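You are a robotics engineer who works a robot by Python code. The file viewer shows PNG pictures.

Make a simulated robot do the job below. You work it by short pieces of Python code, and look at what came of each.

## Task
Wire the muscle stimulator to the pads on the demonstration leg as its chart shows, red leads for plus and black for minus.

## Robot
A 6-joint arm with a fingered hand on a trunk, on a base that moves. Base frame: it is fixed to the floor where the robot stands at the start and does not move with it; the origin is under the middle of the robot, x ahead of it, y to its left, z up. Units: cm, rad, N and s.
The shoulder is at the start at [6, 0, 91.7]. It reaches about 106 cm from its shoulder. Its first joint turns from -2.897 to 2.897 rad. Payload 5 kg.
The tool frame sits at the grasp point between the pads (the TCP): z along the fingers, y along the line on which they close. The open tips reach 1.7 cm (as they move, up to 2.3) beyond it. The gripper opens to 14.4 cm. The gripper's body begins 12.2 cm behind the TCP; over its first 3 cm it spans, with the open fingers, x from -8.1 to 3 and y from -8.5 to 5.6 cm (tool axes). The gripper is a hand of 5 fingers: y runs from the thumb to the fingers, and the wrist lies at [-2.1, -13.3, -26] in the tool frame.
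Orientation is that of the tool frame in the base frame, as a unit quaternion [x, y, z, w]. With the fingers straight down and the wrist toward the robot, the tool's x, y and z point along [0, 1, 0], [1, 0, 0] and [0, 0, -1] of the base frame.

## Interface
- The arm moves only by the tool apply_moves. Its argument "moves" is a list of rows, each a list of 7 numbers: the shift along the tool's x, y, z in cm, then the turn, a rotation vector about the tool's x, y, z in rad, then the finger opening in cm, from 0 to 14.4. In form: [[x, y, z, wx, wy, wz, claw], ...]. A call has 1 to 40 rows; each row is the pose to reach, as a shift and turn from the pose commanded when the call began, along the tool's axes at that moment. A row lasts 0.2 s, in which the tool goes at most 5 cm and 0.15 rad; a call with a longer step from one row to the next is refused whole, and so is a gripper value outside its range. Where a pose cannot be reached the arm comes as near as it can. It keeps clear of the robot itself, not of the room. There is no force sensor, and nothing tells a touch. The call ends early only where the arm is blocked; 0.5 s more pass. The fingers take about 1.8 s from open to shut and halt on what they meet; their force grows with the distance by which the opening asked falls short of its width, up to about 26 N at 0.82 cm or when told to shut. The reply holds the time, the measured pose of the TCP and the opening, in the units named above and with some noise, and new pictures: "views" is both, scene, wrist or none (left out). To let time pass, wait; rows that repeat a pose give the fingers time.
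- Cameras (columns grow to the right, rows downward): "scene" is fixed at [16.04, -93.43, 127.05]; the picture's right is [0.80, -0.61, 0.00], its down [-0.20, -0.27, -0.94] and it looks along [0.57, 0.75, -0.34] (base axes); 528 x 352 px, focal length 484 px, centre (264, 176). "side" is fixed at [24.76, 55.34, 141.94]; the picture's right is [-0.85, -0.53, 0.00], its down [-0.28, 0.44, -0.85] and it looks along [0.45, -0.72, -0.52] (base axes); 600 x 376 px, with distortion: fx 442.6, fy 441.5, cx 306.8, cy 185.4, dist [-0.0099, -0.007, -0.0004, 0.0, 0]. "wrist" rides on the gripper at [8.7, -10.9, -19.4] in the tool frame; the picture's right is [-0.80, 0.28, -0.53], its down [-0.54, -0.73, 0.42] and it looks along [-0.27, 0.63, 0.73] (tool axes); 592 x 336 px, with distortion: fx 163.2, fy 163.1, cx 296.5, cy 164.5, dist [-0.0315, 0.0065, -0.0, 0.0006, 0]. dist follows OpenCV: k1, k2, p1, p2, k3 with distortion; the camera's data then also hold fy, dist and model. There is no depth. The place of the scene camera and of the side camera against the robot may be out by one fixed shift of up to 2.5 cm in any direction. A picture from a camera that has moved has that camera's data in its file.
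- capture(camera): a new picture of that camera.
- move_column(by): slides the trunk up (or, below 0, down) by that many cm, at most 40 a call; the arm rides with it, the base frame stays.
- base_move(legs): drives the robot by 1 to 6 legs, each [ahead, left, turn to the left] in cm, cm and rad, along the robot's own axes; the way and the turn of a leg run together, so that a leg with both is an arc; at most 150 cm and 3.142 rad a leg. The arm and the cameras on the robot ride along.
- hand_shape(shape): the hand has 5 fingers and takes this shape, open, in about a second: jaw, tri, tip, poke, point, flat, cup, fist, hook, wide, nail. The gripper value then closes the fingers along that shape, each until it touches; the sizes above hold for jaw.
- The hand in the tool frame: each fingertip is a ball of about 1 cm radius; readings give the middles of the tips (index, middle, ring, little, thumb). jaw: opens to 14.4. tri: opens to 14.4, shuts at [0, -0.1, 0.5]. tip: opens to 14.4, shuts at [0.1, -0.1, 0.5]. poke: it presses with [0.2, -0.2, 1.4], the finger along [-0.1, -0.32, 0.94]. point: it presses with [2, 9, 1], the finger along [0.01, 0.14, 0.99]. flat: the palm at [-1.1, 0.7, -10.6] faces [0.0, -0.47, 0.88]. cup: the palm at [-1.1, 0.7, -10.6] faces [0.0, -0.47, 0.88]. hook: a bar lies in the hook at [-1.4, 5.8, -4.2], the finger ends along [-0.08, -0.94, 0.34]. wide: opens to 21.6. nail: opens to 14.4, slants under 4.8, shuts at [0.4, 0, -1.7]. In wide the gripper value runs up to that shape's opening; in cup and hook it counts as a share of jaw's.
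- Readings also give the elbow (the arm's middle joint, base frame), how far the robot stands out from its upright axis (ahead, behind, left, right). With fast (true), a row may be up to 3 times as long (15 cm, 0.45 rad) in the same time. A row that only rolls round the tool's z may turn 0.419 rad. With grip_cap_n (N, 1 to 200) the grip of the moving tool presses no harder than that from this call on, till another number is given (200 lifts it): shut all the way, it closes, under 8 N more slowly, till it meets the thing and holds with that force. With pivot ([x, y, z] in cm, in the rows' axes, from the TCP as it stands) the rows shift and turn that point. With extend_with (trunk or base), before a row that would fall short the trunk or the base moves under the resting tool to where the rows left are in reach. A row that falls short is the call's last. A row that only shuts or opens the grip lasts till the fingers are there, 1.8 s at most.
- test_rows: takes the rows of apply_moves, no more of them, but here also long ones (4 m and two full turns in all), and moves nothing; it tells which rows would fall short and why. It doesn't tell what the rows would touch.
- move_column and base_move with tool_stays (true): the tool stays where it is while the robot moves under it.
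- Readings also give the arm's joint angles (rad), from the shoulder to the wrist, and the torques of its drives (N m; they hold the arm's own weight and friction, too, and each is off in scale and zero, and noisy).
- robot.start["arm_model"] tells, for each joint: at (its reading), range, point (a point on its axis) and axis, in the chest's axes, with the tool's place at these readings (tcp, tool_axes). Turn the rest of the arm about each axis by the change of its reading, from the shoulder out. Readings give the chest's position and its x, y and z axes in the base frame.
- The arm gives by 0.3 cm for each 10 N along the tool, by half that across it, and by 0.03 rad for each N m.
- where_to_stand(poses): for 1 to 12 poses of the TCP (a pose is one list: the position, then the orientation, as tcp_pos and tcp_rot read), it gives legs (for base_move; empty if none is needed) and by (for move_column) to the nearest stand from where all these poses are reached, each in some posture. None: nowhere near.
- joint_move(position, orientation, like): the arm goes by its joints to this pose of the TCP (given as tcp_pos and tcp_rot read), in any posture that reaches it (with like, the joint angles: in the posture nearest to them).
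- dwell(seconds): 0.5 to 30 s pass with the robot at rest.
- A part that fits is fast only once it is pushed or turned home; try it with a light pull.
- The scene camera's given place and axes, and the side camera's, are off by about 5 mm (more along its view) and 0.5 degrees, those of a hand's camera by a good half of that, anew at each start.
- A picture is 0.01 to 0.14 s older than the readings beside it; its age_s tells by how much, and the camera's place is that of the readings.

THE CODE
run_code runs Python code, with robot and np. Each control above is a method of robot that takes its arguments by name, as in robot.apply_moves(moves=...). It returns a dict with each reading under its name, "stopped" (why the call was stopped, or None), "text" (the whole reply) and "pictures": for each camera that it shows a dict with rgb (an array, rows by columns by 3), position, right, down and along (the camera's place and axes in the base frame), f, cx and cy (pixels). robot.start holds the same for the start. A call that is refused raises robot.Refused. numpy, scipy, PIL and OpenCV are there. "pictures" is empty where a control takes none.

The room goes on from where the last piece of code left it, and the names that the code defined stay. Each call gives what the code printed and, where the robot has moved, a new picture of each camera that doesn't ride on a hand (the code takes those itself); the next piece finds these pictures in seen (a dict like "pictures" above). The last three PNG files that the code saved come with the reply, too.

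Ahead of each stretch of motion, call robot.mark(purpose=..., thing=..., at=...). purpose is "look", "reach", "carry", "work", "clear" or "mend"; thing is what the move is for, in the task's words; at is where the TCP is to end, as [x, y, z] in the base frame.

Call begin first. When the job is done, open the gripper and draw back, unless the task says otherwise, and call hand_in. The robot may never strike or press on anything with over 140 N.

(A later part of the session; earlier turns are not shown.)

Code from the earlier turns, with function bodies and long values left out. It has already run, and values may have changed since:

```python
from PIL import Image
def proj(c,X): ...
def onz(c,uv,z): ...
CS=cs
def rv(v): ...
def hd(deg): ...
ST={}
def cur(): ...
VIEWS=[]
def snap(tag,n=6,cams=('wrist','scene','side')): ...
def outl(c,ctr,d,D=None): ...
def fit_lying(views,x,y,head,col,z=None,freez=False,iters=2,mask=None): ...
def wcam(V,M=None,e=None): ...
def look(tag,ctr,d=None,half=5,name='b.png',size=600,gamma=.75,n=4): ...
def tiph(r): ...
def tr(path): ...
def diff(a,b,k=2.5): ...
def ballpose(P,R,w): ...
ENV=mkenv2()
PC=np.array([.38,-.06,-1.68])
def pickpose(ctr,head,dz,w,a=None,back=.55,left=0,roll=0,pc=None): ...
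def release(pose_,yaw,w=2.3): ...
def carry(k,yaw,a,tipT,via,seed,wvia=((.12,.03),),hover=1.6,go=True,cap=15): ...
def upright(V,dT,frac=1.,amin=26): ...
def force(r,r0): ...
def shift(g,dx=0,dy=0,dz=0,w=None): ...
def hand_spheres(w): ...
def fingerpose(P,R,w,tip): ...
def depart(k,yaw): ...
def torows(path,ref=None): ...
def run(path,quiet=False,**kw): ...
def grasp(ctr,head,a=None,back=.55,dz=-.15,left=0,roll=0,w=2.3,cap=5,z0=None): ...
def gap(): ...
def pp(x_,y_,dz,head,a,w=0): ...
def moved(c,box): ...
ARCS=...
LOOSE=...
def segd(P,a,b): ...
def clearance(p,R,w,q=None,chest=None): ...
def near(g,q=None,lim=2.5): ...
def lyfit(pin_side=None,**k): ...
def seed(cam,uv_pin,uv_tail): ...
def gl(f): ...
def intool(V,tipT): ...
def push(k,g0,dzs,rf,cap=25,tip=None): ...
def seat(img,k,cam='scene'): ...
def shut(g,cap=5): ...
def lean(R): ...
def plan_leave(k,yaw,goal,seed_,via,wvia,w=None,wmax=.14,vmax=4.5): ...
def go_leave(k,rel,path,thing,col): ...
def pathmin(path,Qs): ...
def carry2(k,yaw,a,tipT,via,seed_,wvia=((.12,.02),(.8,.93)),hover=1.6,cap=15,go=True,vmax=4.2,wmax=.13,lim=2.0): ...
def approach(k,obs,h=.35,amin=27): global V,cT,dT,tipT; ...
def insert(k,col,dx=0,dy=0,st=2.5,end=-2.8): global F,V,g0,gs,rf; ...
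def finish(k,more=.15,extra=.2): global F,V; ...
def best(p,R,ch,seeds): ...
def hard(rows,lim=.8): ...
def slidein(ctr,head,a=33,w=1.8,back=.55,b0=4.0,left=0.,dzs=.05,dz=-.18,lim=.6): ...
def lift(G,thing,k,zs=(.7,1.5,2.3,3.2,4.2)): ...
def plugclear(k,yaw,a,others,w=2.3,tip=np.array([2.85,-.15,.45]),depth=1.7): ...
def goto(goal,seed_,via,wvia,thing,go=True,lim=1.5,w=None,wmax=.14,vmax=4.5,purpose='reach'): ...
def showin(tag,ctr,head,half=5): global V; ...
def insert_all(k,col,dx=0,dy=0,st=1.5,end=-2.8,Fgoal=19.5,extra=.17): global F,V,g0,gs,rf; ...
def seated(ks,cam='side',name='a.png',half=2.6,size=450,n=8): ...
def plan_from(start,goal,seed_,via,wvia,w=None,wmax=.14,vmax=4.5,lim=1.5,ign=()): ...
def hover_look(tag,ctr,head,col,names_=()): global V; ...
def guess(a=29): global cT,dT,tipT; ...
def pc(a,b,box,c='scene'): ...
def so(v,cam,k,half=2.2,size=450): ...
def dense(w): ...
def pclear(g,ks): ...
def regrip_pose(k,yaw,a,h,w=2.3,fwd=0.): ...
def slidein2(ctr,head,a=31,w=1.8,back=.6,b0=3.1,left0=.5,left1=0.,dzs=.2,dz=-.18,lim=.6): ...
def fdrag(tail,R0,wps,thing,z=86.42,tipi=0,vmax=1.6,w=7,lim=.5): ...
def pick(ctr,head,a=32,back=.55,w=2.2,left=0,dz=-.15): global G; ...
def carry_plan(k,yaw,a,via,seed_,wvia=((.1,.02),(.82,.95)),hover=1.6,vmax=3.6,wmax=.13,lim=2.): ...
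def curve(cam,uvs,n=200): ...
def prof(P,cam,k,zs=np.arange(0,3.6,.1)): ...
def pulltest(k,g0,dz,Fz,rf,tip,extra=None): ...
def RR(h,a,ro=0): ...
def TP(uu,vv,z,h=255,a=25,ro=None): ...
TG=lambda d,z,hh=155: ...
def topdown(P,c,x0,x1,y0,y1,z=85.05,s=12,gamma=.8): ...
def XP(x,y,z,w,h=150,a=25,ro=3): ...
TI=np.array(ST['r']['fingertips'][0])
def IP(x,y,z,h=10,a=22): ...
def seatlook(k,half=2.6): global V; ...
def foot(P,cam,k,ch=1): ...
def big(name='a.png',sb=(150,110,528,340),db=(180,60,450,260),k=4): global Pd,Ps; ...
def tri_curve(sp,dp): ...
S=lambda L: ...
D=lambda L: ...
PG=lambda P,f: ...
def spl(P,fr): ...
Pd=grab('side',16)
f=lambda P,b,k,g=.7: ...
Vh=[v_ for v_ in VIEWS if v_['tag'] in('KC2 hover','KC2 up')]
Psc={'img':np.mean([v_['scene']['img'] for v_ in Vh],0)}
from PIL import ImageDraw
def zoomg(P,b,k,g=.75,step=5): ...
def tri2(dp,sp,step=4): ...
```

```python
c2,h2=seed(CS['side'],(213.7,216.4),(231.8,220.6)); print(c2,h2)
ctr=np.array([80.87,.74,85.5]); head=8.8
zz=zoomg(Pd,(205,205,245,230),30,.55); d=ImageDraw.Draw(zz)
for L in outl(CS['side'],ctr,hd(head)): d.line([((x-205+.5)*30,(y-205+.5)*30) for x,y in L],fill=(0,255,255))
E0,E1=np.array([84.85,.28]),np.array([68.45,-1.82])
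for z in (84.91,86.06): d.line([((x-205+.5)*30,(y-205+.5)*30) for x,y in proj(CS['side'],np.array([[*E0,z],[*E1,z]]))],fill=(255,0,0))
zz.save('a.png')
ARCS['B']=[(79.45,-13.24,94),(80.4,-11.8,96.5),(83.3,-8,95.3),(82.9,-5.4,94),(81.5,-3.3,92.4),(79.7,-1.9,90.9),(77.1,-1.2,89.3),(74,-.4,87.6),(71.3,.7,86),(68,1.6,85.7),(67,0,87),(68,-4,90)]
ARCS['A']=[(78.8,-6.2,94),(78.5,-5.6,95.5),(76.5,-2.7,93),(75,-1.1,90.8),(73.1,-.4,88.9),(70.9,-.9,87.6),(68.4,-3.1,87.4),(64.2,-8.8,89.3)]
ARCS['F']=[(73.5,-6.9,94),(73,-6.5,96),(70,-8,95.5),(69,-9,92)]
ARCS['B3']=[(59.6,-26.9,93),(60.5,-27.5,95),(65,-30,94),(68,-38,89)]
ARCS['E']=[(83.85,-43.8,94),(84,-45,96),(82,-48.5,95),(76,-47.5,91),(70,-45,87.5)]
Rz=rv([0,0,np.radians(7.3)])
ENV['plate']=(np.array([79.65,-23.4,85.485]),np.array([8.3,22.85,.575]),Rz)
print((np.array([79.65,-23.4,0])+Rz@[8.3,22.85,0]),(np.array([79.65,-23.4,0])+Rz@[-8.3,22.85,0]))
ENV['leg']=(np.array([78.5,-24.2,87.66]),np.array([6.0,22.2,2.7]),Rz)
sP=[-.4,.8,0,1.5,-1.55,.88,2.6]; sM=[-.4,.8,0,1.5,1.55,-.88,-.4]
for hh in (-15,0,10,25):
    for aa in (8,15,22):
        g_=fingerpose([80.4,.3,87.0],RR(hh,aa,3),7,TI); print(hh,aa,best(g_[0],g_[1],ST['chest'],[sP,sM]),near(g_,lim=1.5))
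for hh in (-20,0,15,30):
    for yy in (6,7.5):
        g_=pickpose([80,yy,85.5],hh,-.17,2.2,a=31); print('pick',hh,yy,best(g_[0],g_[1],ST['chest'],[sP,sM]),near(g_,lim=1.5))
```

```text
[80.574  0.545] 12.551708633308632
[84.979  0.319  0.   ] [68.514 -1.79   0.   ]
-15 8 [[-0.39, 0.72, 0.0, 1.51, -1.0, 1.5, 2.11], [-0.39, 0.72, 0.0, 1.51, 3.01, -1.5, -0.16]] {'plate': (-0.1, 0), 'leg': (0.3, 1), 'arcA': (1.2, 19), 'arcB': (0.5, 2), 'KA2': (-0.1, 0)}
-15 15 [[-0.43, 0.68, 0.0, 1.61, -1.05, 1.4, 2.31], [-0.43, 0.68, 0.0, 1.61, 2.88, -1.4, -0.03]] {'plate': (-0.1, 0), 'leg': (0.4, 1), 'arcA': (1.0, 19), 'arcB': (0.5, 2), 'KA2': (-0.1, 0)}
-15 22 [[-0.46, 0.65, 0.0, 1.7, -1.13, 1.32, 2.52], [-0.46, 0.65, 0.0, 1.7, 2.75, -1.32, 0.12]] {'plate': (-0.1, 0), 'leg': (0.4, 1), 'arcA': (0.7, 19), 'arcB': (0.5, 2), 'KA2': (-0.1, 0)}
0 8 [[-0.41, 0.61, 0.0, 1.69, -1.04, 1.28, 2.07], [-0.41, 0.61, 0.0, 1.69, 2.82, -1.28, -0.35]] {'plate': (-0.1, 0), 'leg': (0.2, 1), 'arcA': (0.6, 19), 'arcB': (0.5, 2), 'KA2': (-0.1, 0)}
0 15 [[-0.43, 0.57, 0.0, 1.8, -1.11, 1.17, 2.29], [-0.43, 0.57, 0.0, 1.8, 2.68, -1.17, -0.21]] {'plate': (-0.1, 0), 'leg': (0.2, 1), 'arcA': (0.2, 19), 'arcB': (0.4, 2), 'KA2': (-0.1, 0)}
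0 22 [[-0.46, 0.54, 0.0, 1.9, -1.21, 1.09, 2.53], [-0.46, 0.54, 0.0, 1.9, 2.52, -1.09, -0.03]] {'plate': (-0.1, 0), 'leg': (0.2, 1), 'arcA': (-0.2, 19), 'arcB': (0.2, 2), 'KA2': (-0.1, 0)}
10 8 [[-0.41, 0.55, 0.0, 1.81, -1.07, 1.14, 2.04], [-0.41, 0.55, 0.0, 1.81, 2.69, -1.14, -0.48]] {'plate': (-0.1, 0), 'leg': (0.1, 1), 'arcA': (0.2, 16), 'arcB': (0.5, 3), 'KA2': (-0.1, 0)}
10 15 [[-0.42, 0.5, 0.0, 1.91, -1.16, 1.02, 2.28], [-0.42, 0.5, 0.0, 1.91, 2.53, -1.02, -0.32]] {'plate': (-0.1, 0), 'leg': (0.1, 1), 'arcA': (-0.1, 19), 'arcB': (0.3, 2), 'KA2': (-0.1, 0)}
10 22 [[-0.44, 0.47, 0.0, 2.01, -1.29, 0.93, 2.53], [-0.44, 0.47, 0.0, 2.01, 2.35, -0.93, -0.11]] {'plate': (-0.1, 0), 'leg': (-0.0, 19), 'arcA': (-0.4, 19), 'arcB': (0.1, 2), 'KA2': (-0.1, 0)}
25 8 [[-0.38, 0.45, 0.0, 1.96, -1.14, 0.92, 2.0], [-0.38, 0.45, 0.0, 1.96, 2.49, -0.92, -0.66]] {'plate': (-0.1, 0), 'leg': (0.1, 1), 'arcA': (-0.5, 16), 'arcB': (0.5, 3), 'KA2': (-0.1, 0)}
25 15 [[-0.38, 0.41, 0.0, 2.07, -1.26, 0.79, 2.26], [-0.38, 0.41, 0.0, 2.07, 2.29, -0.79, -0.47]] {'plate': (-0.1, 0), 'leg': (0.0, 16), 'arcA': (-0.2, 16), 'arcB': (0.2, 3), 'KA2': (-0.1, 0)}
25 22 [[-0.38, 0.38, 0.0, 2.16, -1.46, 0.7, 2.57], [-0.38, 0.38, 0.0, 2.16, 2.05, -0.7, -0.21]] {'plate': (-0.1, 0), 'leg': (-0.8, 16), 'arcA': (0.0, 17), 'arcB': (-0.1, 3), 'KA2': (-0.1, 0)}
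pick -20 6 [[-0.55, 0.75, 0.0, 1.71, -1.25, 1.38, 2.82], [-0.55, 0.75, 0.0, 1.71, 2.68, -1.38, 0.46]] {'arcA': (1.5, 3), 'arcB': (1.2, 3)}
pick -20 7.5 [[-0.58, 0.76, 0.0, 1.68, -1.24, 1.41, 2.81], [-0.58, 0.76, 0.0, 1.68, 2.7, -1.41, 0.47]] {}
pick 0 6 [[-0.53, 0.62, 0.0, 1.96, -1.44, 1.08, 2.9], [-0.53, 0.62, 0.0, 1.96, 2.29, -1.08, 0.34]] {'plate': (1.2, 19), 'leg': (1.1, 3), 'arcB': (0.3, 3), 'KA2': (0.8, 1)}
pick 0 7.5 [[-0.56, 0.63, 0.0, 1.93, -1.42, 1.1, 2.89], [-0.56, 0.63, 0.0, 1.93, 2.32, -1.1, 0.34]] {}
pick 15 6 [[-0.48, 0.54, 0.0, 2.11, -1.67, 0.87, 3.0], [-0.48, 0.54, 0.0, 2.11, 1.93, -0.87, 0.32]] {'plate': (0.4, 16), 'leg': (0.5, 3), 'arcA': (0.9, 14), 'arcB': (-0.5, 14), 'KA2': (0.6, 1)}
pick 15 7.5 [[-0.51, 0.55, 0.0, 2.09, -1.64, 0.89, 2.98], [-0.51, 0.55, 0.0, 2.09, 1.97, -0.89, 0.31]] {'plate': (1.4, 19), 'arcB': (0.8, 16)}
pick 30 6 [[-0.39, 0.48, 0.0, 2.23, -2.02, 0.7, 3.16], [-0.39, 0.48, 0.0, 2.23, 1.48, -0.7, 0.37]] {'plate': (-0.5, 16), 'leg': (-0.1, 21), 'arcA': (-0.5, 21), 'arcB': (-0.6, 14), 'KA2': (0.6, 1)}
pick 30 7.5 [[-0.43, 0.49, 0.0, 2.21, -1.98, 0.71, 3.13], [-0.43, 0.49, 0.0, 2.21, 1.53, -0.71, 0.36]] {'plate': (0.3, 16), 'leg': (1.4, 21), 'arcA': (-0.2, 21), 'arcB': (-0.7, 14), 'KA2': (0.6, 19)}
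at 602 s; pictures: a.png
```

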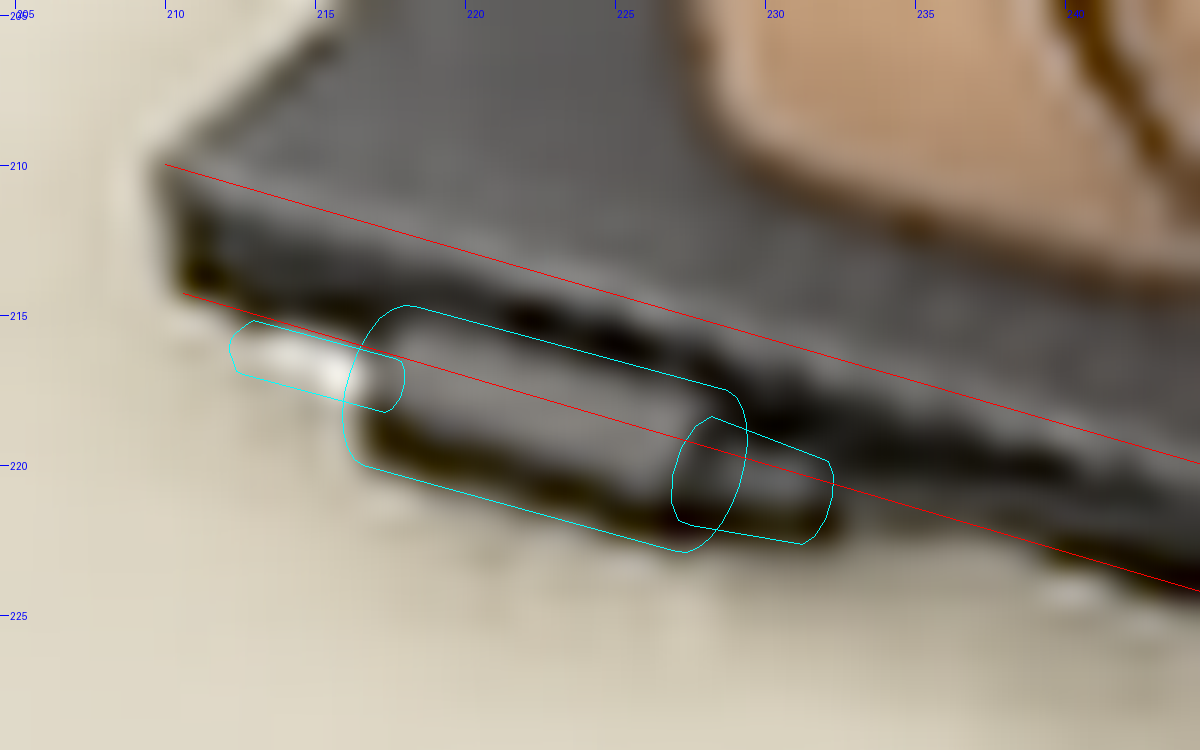

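```python
LOOSE['KA2']=(ctr,head)
rel=[ST['neutral']]+release(ST['neutral'],32)
RF=RR(-5,15,1)
goal=fingerpose([80.4,1.5,89.3],RF,7,TI); print(goal[0]+goal[1]@PC, near(goal))
for wv,wm in ((((.1,.02),(.8,.97)),.14),(((.12,.02),(.8,.97)),.12),(((.12,.02),(.75,.97)),.11)):
    path=plan_from(rel[-1],goal,[-.43,.6,0,1.75,-1.1,1.25,2.3],[(.1,(56,-29.5,97)),(.25,(56,-24,104)),(.52,(66,-5,108)),(.76,(78,9,101)),(.9,(80,7.5,94))],wv,wmax=wm,ign=('plugB3',),w=[(.3,2.3),(.75,7)])
    if path is not None:
        ok=tr(rel+path); print(len(path),ok,[round(g_[2],1) for g_ in path])
        if ok: break
```

```text
[80.594  5.962 91.5  ] {'leg': (1.6, 1), 'arcA': (2.4, 19), 'arcB': (1.6, 1), 'KA2': (2.2, 0)}
rows 31 margin [ 1.72  0.87 -0.17  1.14  0.89  0.75] q6 [-1.98  1.34] qend [-0.46  0.59  0.    1.7  -1.11  1.34  2.25]
  near: {'table': (3.15, 0, 30), 'stim': (3.48, 0, 0), 'plate': (2.54, 0, 30), 'leg': (1.63, 1, 30), 'plugB2': (3.46, 0, 0), 'plugB3': (2.13, 0, 0), 'arcA': (2.43, 19, 30), 'arcB': (1.6, 1, 30), 'arcB3': (2.45, 0, 0), 'KA2': (2.17, 0, 30)}
would fall short: row 14, 15, 16, 17, 18, 19, 20, 21, 22, 23, 24, 25, 26, 27, 28, 29, 30, 31, 32, 33, 34, 35, 36 (row 14: joint 3 at its end (1 is at the shoulder); short by 1.0 cm and 0.07 rad; another posture of the arm reaches the last pose; with extend_with the robot looks for a place from which the rows are in reach)
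31 False [2.3, 2.3, 2.3, 2.3, 2.3, 2.3, 2.3, 2.3, 2.4, 2.5, 2.8, 3.1, 3.4, 3.7, 4.0, 4.3, 4.6, 4.9, 5.2, 5.5, 5.8, 6.0, 6.3, 6.5, 6.7, 6.8, 6.9, 7.0, 7.0, 7.0, 7]
rows 36 margin [ 1.73  0.88 -0.17  1.13  0.88  0.75] q6 [-1.98  1.34] qend [-0.46  0.59  0.    1.7  -1.11  1.34  2.25]
  near: {'table': (3.15, 0, 35), 'plate': (2.54, 0, 35), 'leg': (1.63, 1, 35), 'plugB3': (2.19, 0, 0), 'arcA': (2.43, 19, 35), 'arcB': (1.6, 1, 35), 'arcB3': (2.49, 6, 0), 'KA2': (2.17, 0, 35)}
would fall short: row 15, 16, 17, 18, 19, 20, 21, 22, 23, 24, 25, 26, 27, 28, 29, 30, 31, 32, 33, 34, 35, 36, 37, 38, 39, 40 (row 15: joint 3 at its end (1 is at the shoulder); short by 0.8 cm and 0.052 rad; another posture of the arm reaches the last pose; with extend_with the robot looks for a place from which the rows are in reach)
36 False [2.3, 2.3, 2.3, 2.3, 2.3, 2.3, 2.3, 2.3, 2.3, 2.4, 2.5, 2.7, 3.0, 3.2, 3.5, 3.8, 4.0, 4.3, 4.5, 4.8, 5.0, 5.3, 5.5, 5.7, 5.9, 6.1, 6.3, 6.5, 6.7, 6.8, 6.9, 7.0, 7.0, 7.0, 7.0, 7]
rows 39 margin [ 1.73  0.86 -0.18  1.13  0.88  0.75] q6 [-1.98  1.34] qend [-0.46  0.59  0.    1.7  -1.11  1.34  2.25]
  near: {'table': (3.15, 0, 38), 'stim': (3.43, 0, 0), 'plate': (2.54, 0, 38), 'leg': (1.63, 1, 38), 'plugB2': (3.46, 0, 0), 'plugB3': (2.12, 0, 0), 'arcA': (2.43, 19, 38), 'arcB': (1.6, 1, 38), 'arcB3': (2.44, 6, 0), 'KA2': (2.17, 0, 38)}
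would fall short: row 16, 17, 18, 19, 20, 21, 22, 23, 24, 25, 26, 27, 28, 29, 30, 31, 32, 33, 34, 35, 36, 37, 38, 39, 40 (row 16: joint 3 at its end (1 is at the shoulder); short by 0.7 cm and 0.052 rad; another posture of the arm reaches the last pose; with extend_with the robot looks for a place from which the rows are in reach)
39 False [2.3, 2.3, 2.3, 2.3, 2.3, 2.3, 2.3, 2.3, 2.3, 2.3, 2.4, 2.4, 2.6, 2.7, 2.9, 3.2, 3.4, 3.6, 3.8, 4.0, 4.3, 4.5, 4.7, 4.9, 5.1, 5.3, 5.5, 5.7, 5.8, 6.0, 6.2, 6.4, 6.5, 6.7, 6.8, 7.0, 7.0, 7.0, 7]
at 602 s; pictures: scene, side
```

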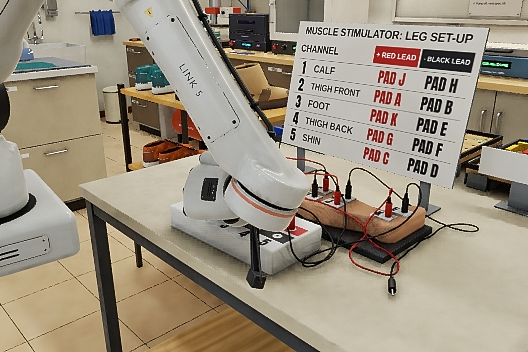

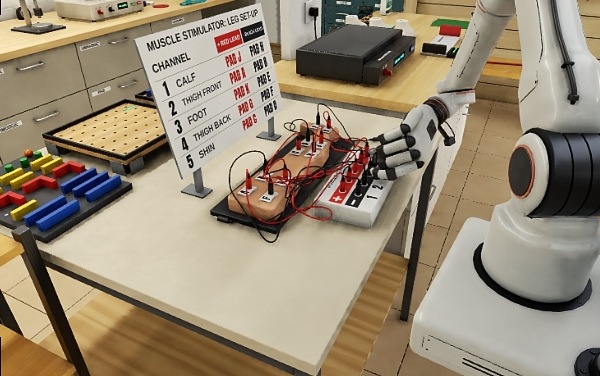

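```python
for wv,wm in ((((.12,.02),(.8,.97)),.14),(((.12,.02),(.8,.97)),.12),(((.12,.02),(.75,.97)),.11)):
    path=plan_from(rel[-1],goal,[-.43,.6,0,1.75,-1.1,1.25,2.3],[(.1,(56.5,-29,97.5)),(.25,(63,-27,105)),(.5,(75,-11,109)),(.76,(80,8,102)),(.9,(80.3,7.5,94.5))],wv,wmax=wm,ign=('plugB3',),w=[(.3,2.3),(.75,7)])
    if path is not None:
        ok=tr(rel+path); print(len(path),ok)
        if ok: break
```

```text
rows 31 margin [1.77 1.22 0.13 1.14 0.89 0.75] q6 [-1.98  1.34] qend [-0.46  0.59  0.    1.7  -1.11  1.34  2.25]
  near: {'table': (3.15, 0, 30), 'plate': (2.54, 0, 30), 'leg': (1.63, 1, 30), 'plugB3': (2.18, 0, 0), 'arcA': (2.43, 19, 30), 'arcB': (1.6, 1, 30), 'arcB3': (2.32, 6, 0), 'KA2': (2.17, 0, 30)}
every row is in reach
31 True
at 602 s; pictures: scene, side
```

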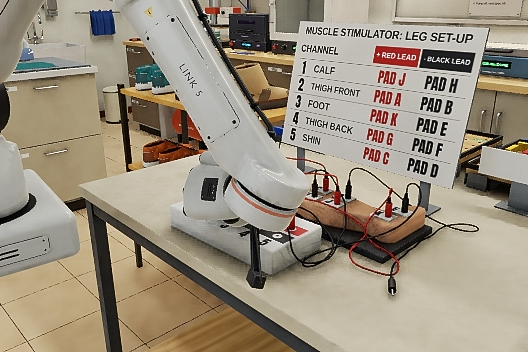

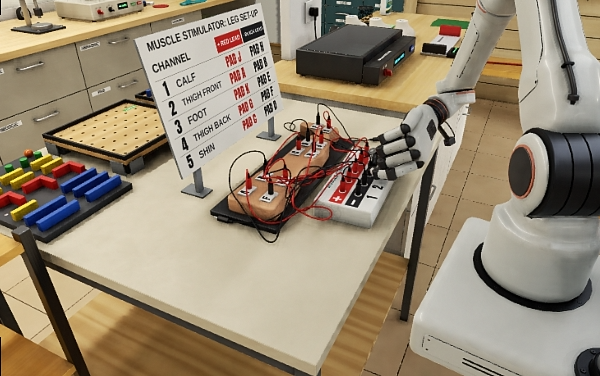

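```python
r=go_leave('B3',rel,path,'free plug of the black lead from pad F','black')
V=look('KA2 hover',ctr,hd(head),half=6)
seated(['B2','B3','R3','R4'],'scene')
```

```text
gap 4.619999999999999
t 611.3 tcp [80.53, 5.79, 89.73] err [-0.13 -0.14 -0.05] open 7.04 q [-0.46, 0.58, 0.0, 1.72, -1.12, 1.33, 2.26] tau2 -30.9 tips [-0.02, 4.44, 0.35] [0.01, -4.59, 0.29]
at 611 s; pictures: scene, side, b.png, a.png
```

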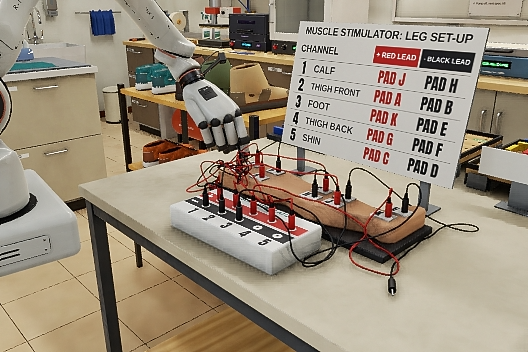

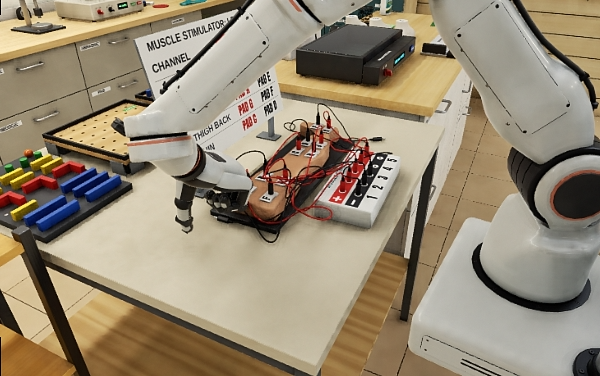

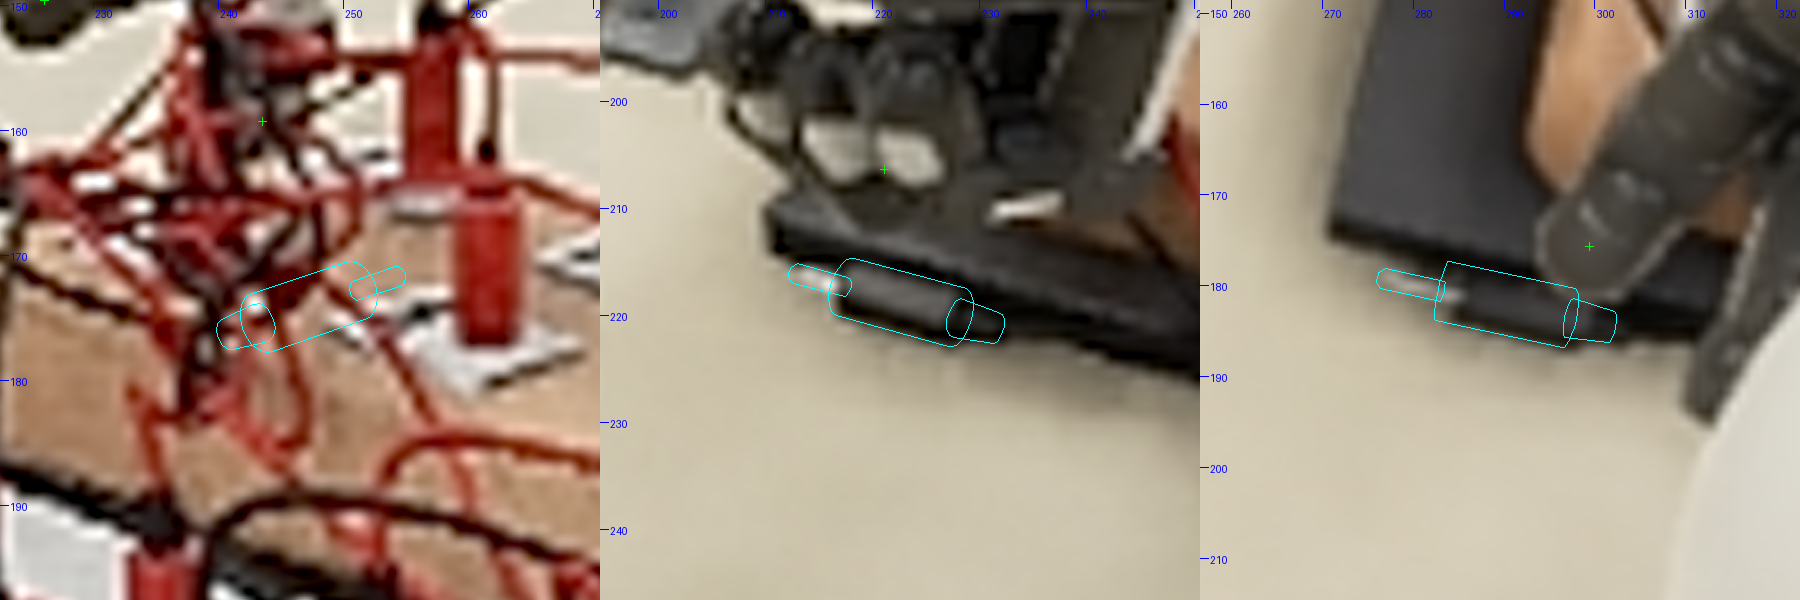

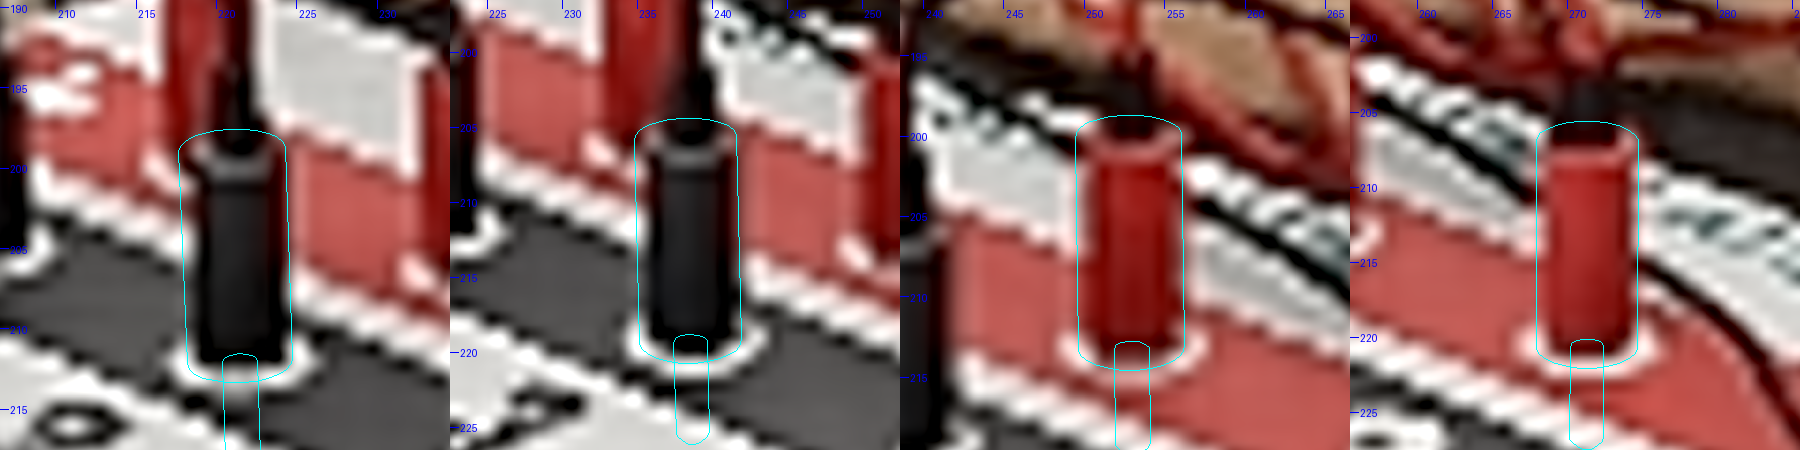

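```python
V=snap('KA2 hover2',12); cw=wcam(V)
def ovl(P,c,b,k,polys,g=.5):
    zz=zoomg(P,b,k,g); d=ImageDraw.Draw(zz)
    for L,col in polys: d.line([((x-b[0]+.5)*k,(y-b[1]+.5)*k) for x,y in L],fill=col)
    return zz
def edge(c): 
    t=np.linspace(0,1,12)[:,None]; L=E0*(1-t)+E1*t
    return [(proj(c,np.c_[L,np.full(12,z)]),(255,0,0)) for z in (84.91,86.06)]
c3=np.array([80.55,.7,85.5])
ovl(V['wrist'],cw,(262,160,322,200),26,edge(cw)+[(L,(0,255,255)) for L in outl(cw,c3,hd(head))]).save('a.png')
ft=np.array(ST['r']['fingertips']); print(ft[0]@ST['R'].T+ST['p'],ft[4]@ST['R'].T+ST['p'],cw['position'] if 'position' in cw else cw)
```

```text
[80.253  1.364 89.322] [80.977 10.363 89.519] {'C': array([ 84.388,  16.015, 110.658]), 'R': array([[-0.93 , -0.348, -0.118],
       [-0.21 ,  0.765, -0.609],
       [ 0.302, -0.542, -0.784]]), 'fx': 163.2, 'fy': 163.1, 'cx': 296.5, 'cy': 164.5, 'dist': array([-0.032,  0.006, -0.   ,  0.001,  0.   ])}
at 611 s; pictures: a.png
```

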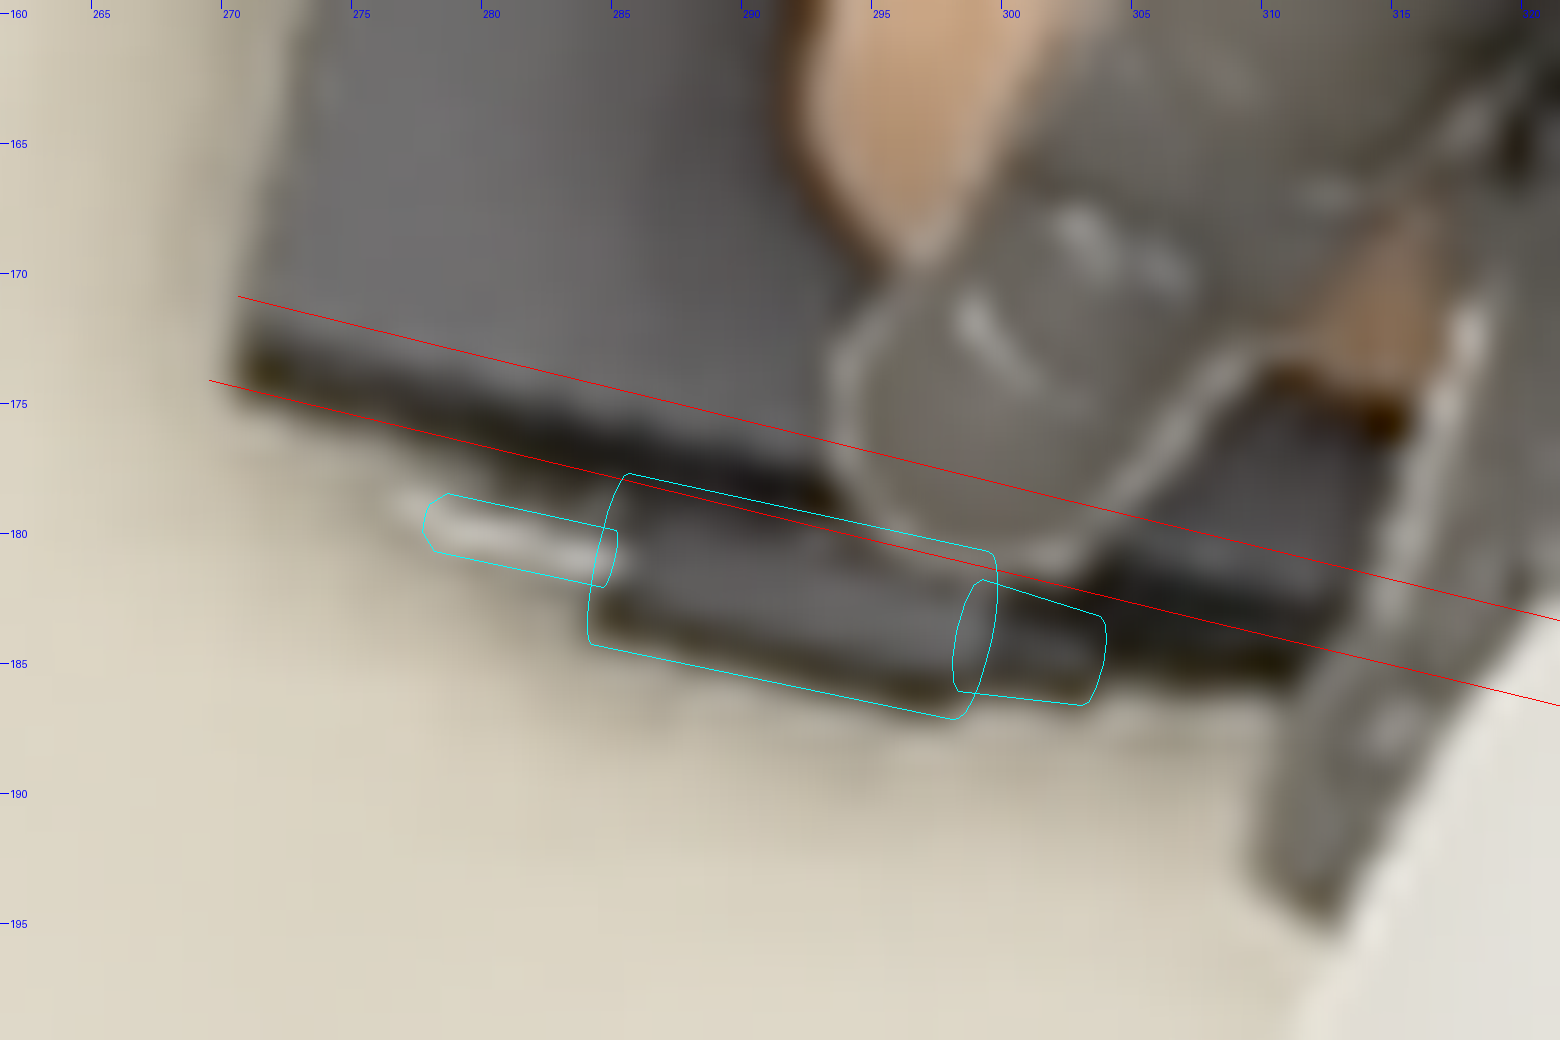

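```python
ENV['plate']=(np.array([79.65,-23.35,85.41]),np.array([8.3,22.85,.5]),Rz)
T0=np.array(ST['r']['fingertips'][0]); rf=ST['r']; off=(ST['p']-ST['cp'])*.7; off[2]=0
nL=hd(head+90); B0=np.array([80.3,.2,0])
FP=lambda s,z,fw=0:fingerpose(B0+s*nL+fw*hd(head)+[0,0,z]-off,RF,7,T0)
robot.mark(purpose='work',thing='roll the black plug of pad F away from the plate',at=FP(3,86.5)[0].tolist())
r=run([FP(.6,88.4),FP(.15,87.5),FP(0,87.0),FP(0,86.7)],quiet=True); print(tiph(r),force(r,rf).round(1),r['fingertips'][0], np.array(r['fingertips'][0])@ST['R'].T+ST['p'])
V=snap('KA2 touch',8); cw=wcam(V)
ovl(V['wrist'],cw,(265,155,325,195),20,edge(cw)+[(L,(0,255,255)) for L in outl(cw,c3,hd(head))]).save('a.png')
```

```text
[87.283 87.245] [-0.9  8.8 10.4] [0.09, 3.8, 0.27] [80.277  1.139 87.283]
at 613 s; pictures: scene, side, a.png
```

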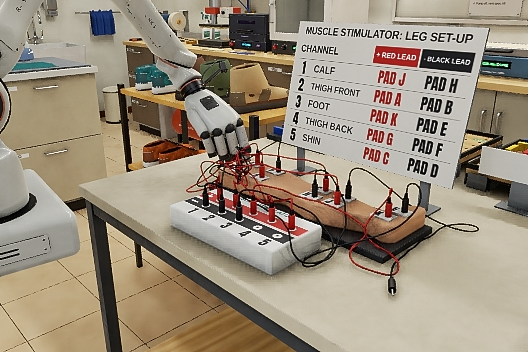

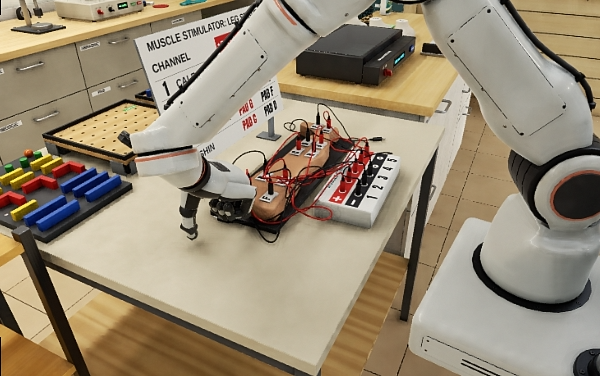

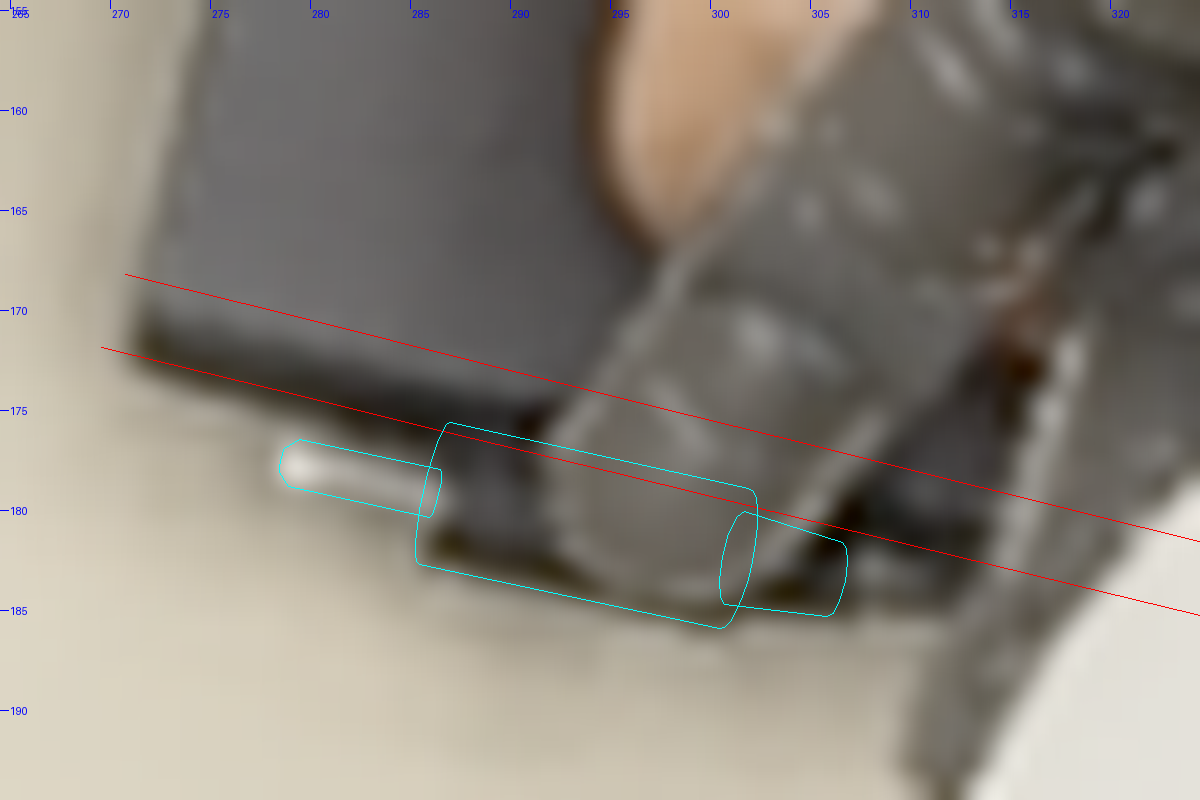

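```python
T1=np.array([0,7.3,.5]); W1=12.6
FP=lambda s,z,fw=0,w=W1:fingerpose(B0+s*nL+fw*hd(head)+[0,0,z]-off,RF,w,T1)
robot.mark(purpose='mend',thing='ease the finger off the leg and open the hand',at=FP(.5,88.2)[0].tolist())
a0=cur(); a1=FP(.7,88.2)
rows=[(a0[0]*(1-f_)+a1[0]*f_,RF,w_) for f_,w_ in ((.35,7),(.7,8.5),(.92,10.5),(1,W1),(1,W1))]
print(np.array([g_[0] for g_ in rows]).round(2))
r=run(rows,quiet=True); print(tiph(r),force(r,rf).round(1),r['fingertips'][0], np.array(r['fingertips'][0])@ST['R'].T+ST['p'])
V=snap('KA2 wide',8); cw=wcam(V)
a=ovl(V['wrist'],cw,(260,125,350,195),12,edge(cw)+[(L,(0,255,255)) for L in outl(cw,c3,hd(head))],.65); a.save('a.png')
print('leg moved',moved('scene',(330,195,430,250)),'stim',moved('scene',(175,215,290,275)))
zoomg(V['scene'],(190,100,300,200),9).save('b.png')
```

```text
[[80.73  5.96 87.71]
 [80.76  7.2  88.3 ]
 [80.78  7.98 88.68]
 [80.79  8.26 88.81]
 [80.79  8.26 88.81]]
[88.309 88.558] [ 0.1  0.6 -0.3] [0.04, 7.36, 0.45] [80.117  0.897 88.309]
leg moved [-1.98 -0.08] stim [ 0.16 -0.23]
at 614 s; pictures: scene, side, a.png, b.png
```

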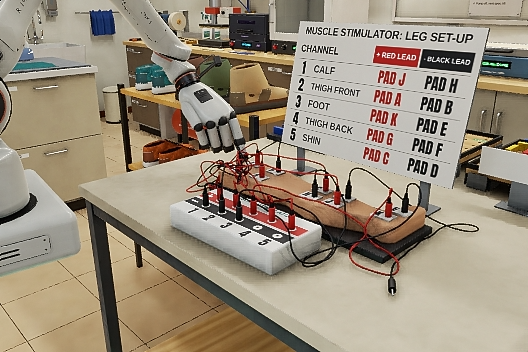

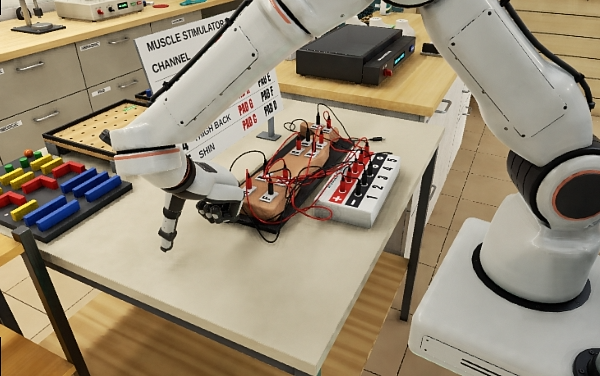

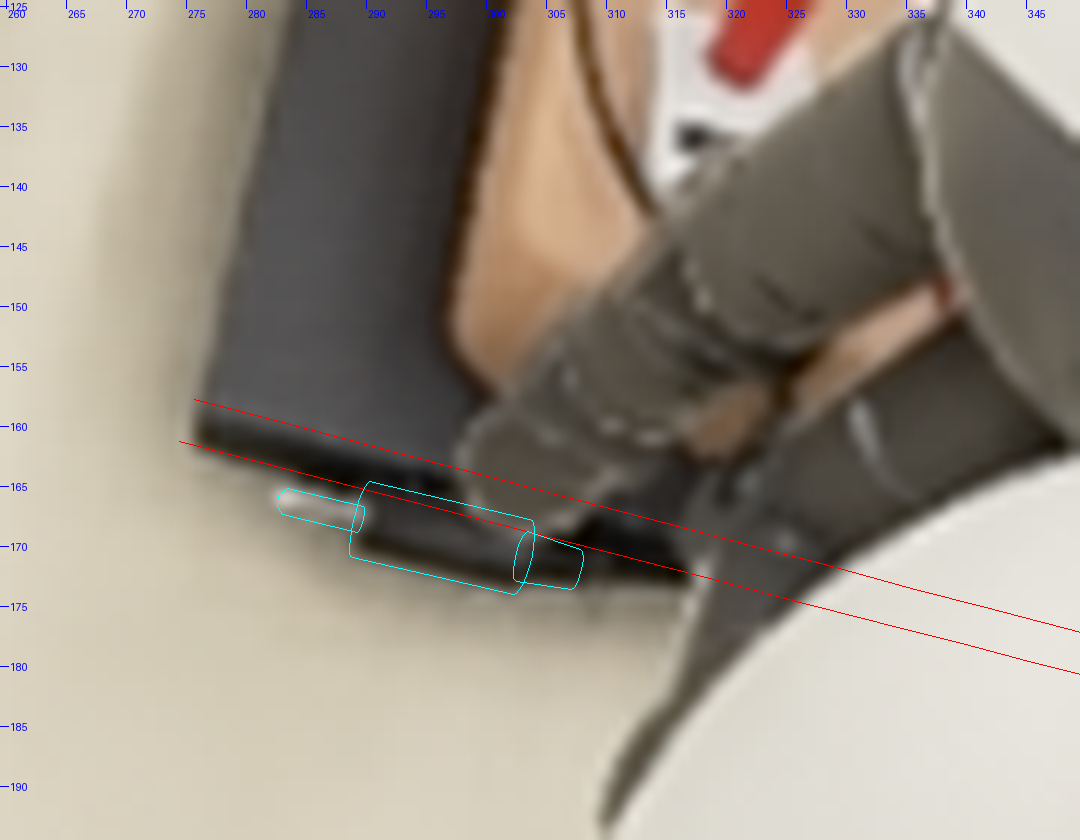

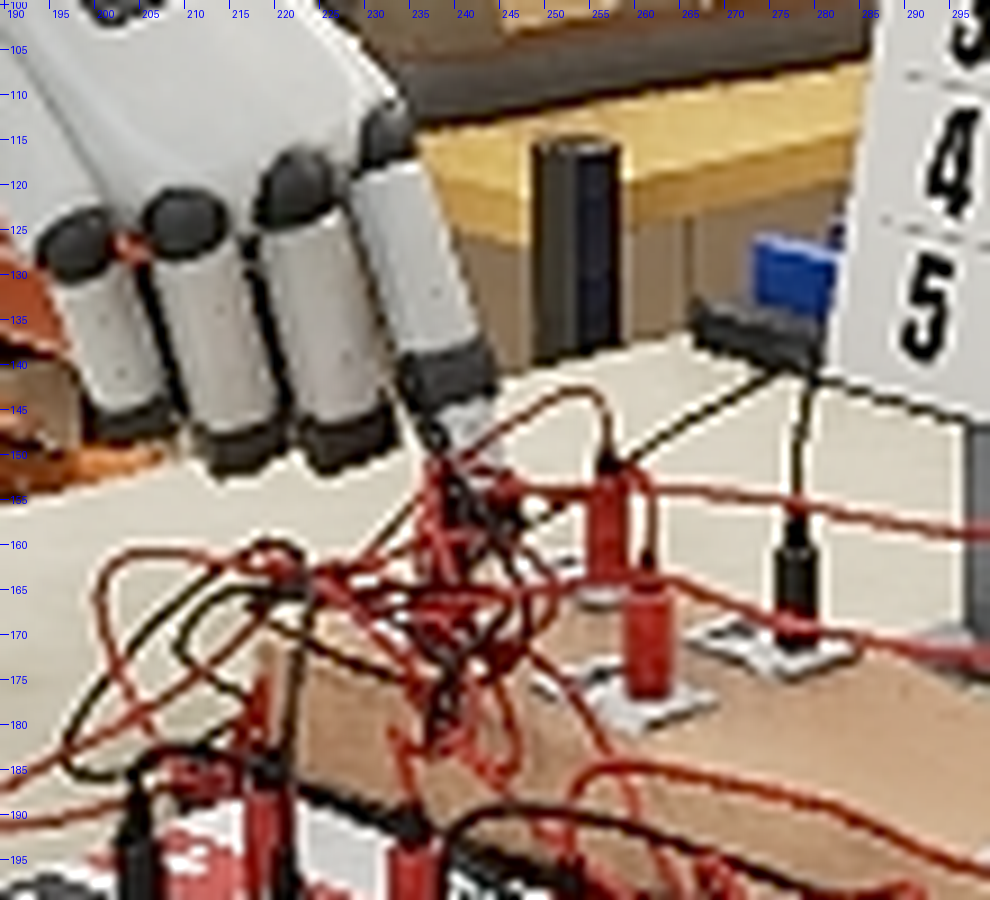

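```python
T1=np.array([.02,7.36,.45]); rf=ST['r']; off=(ST['p']-ST['cp'])*.7; off[2]=0
robot.mark(purpose='work',thing='roll the black plug of pad F away from the plate',at=FP(3,86.5)[0].tolist())
r=run([FP(.3,87.6),FP(.05,87.1),FP(0,86.75)],quiet=True); print(tiph(r),force(r,rf).round(1),r['fingertips'][0], np.array(r['fingertips'][0])@ST['R'].T+ST['p'])
V=snap('KA2 touch',8); cw=wcam(V)
ovl(V['wrist'],cw,(270,145,330,185),20,edge(cw)+[(L,(0,255,255)) for L in outl(cw,c3,hd(head))]).save('a.png')
```

```text
[87.137 87.266] [-0.1  1.3  8.9] [0.01, 7.39, 0.59] [80.285  0.159 87.137]
at 615 s; pictures: scene, side, a.png
```

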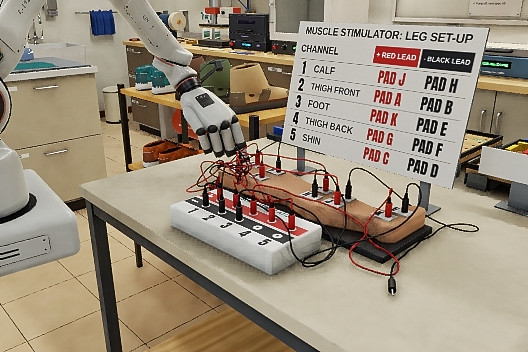

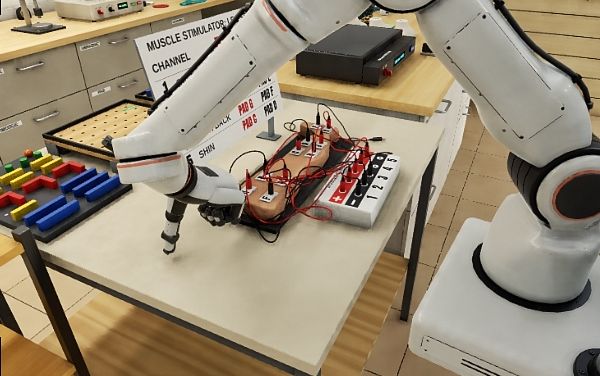

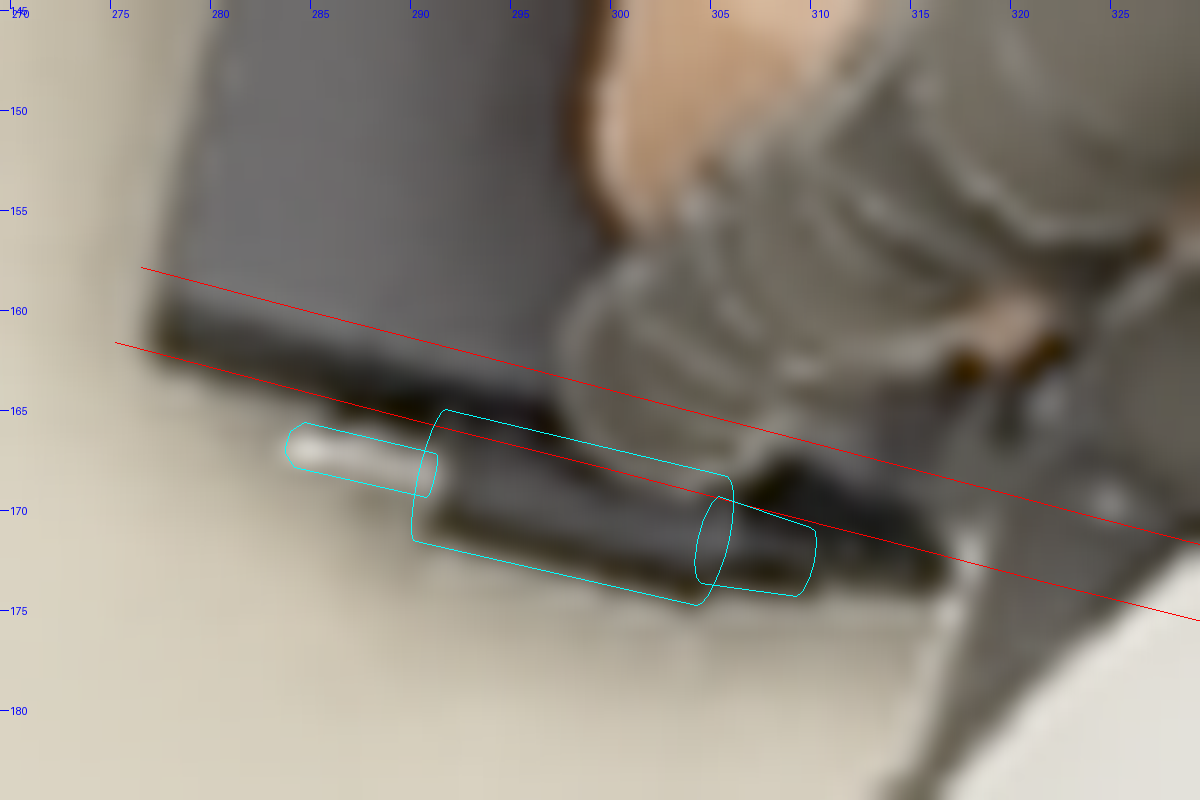

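```python
r=run([FP(.15,86.88),FP(.6,86.9),FP(1.15,86.92),FP(1.7,86.88),FP(2.25,86.8),FP(2.8,86.68),FP(3.3,86.55)],quiet=True); print(tiph(r),force(r,rf).round(1),r['fingertips'][0], np.array(r['fingertips'][0])@ST['R'].T+ST['p'])
V=snap('KA2 rolled',8); cw=wcam(V)
ovl(V['wrist'],cw,(268,135,333,185),18,edge(cw)+[(L,(0,255,255)) for L in outl(cw,c3,hd(head))]).save('a.png')
```

```text
[86.361 86.705] [ 0.6 -0.6 -1.4] [-0.02, 7.32, 0.6] [79.841  3.458 86.361]
at 617 s; pictures: scene, side, a.png
```

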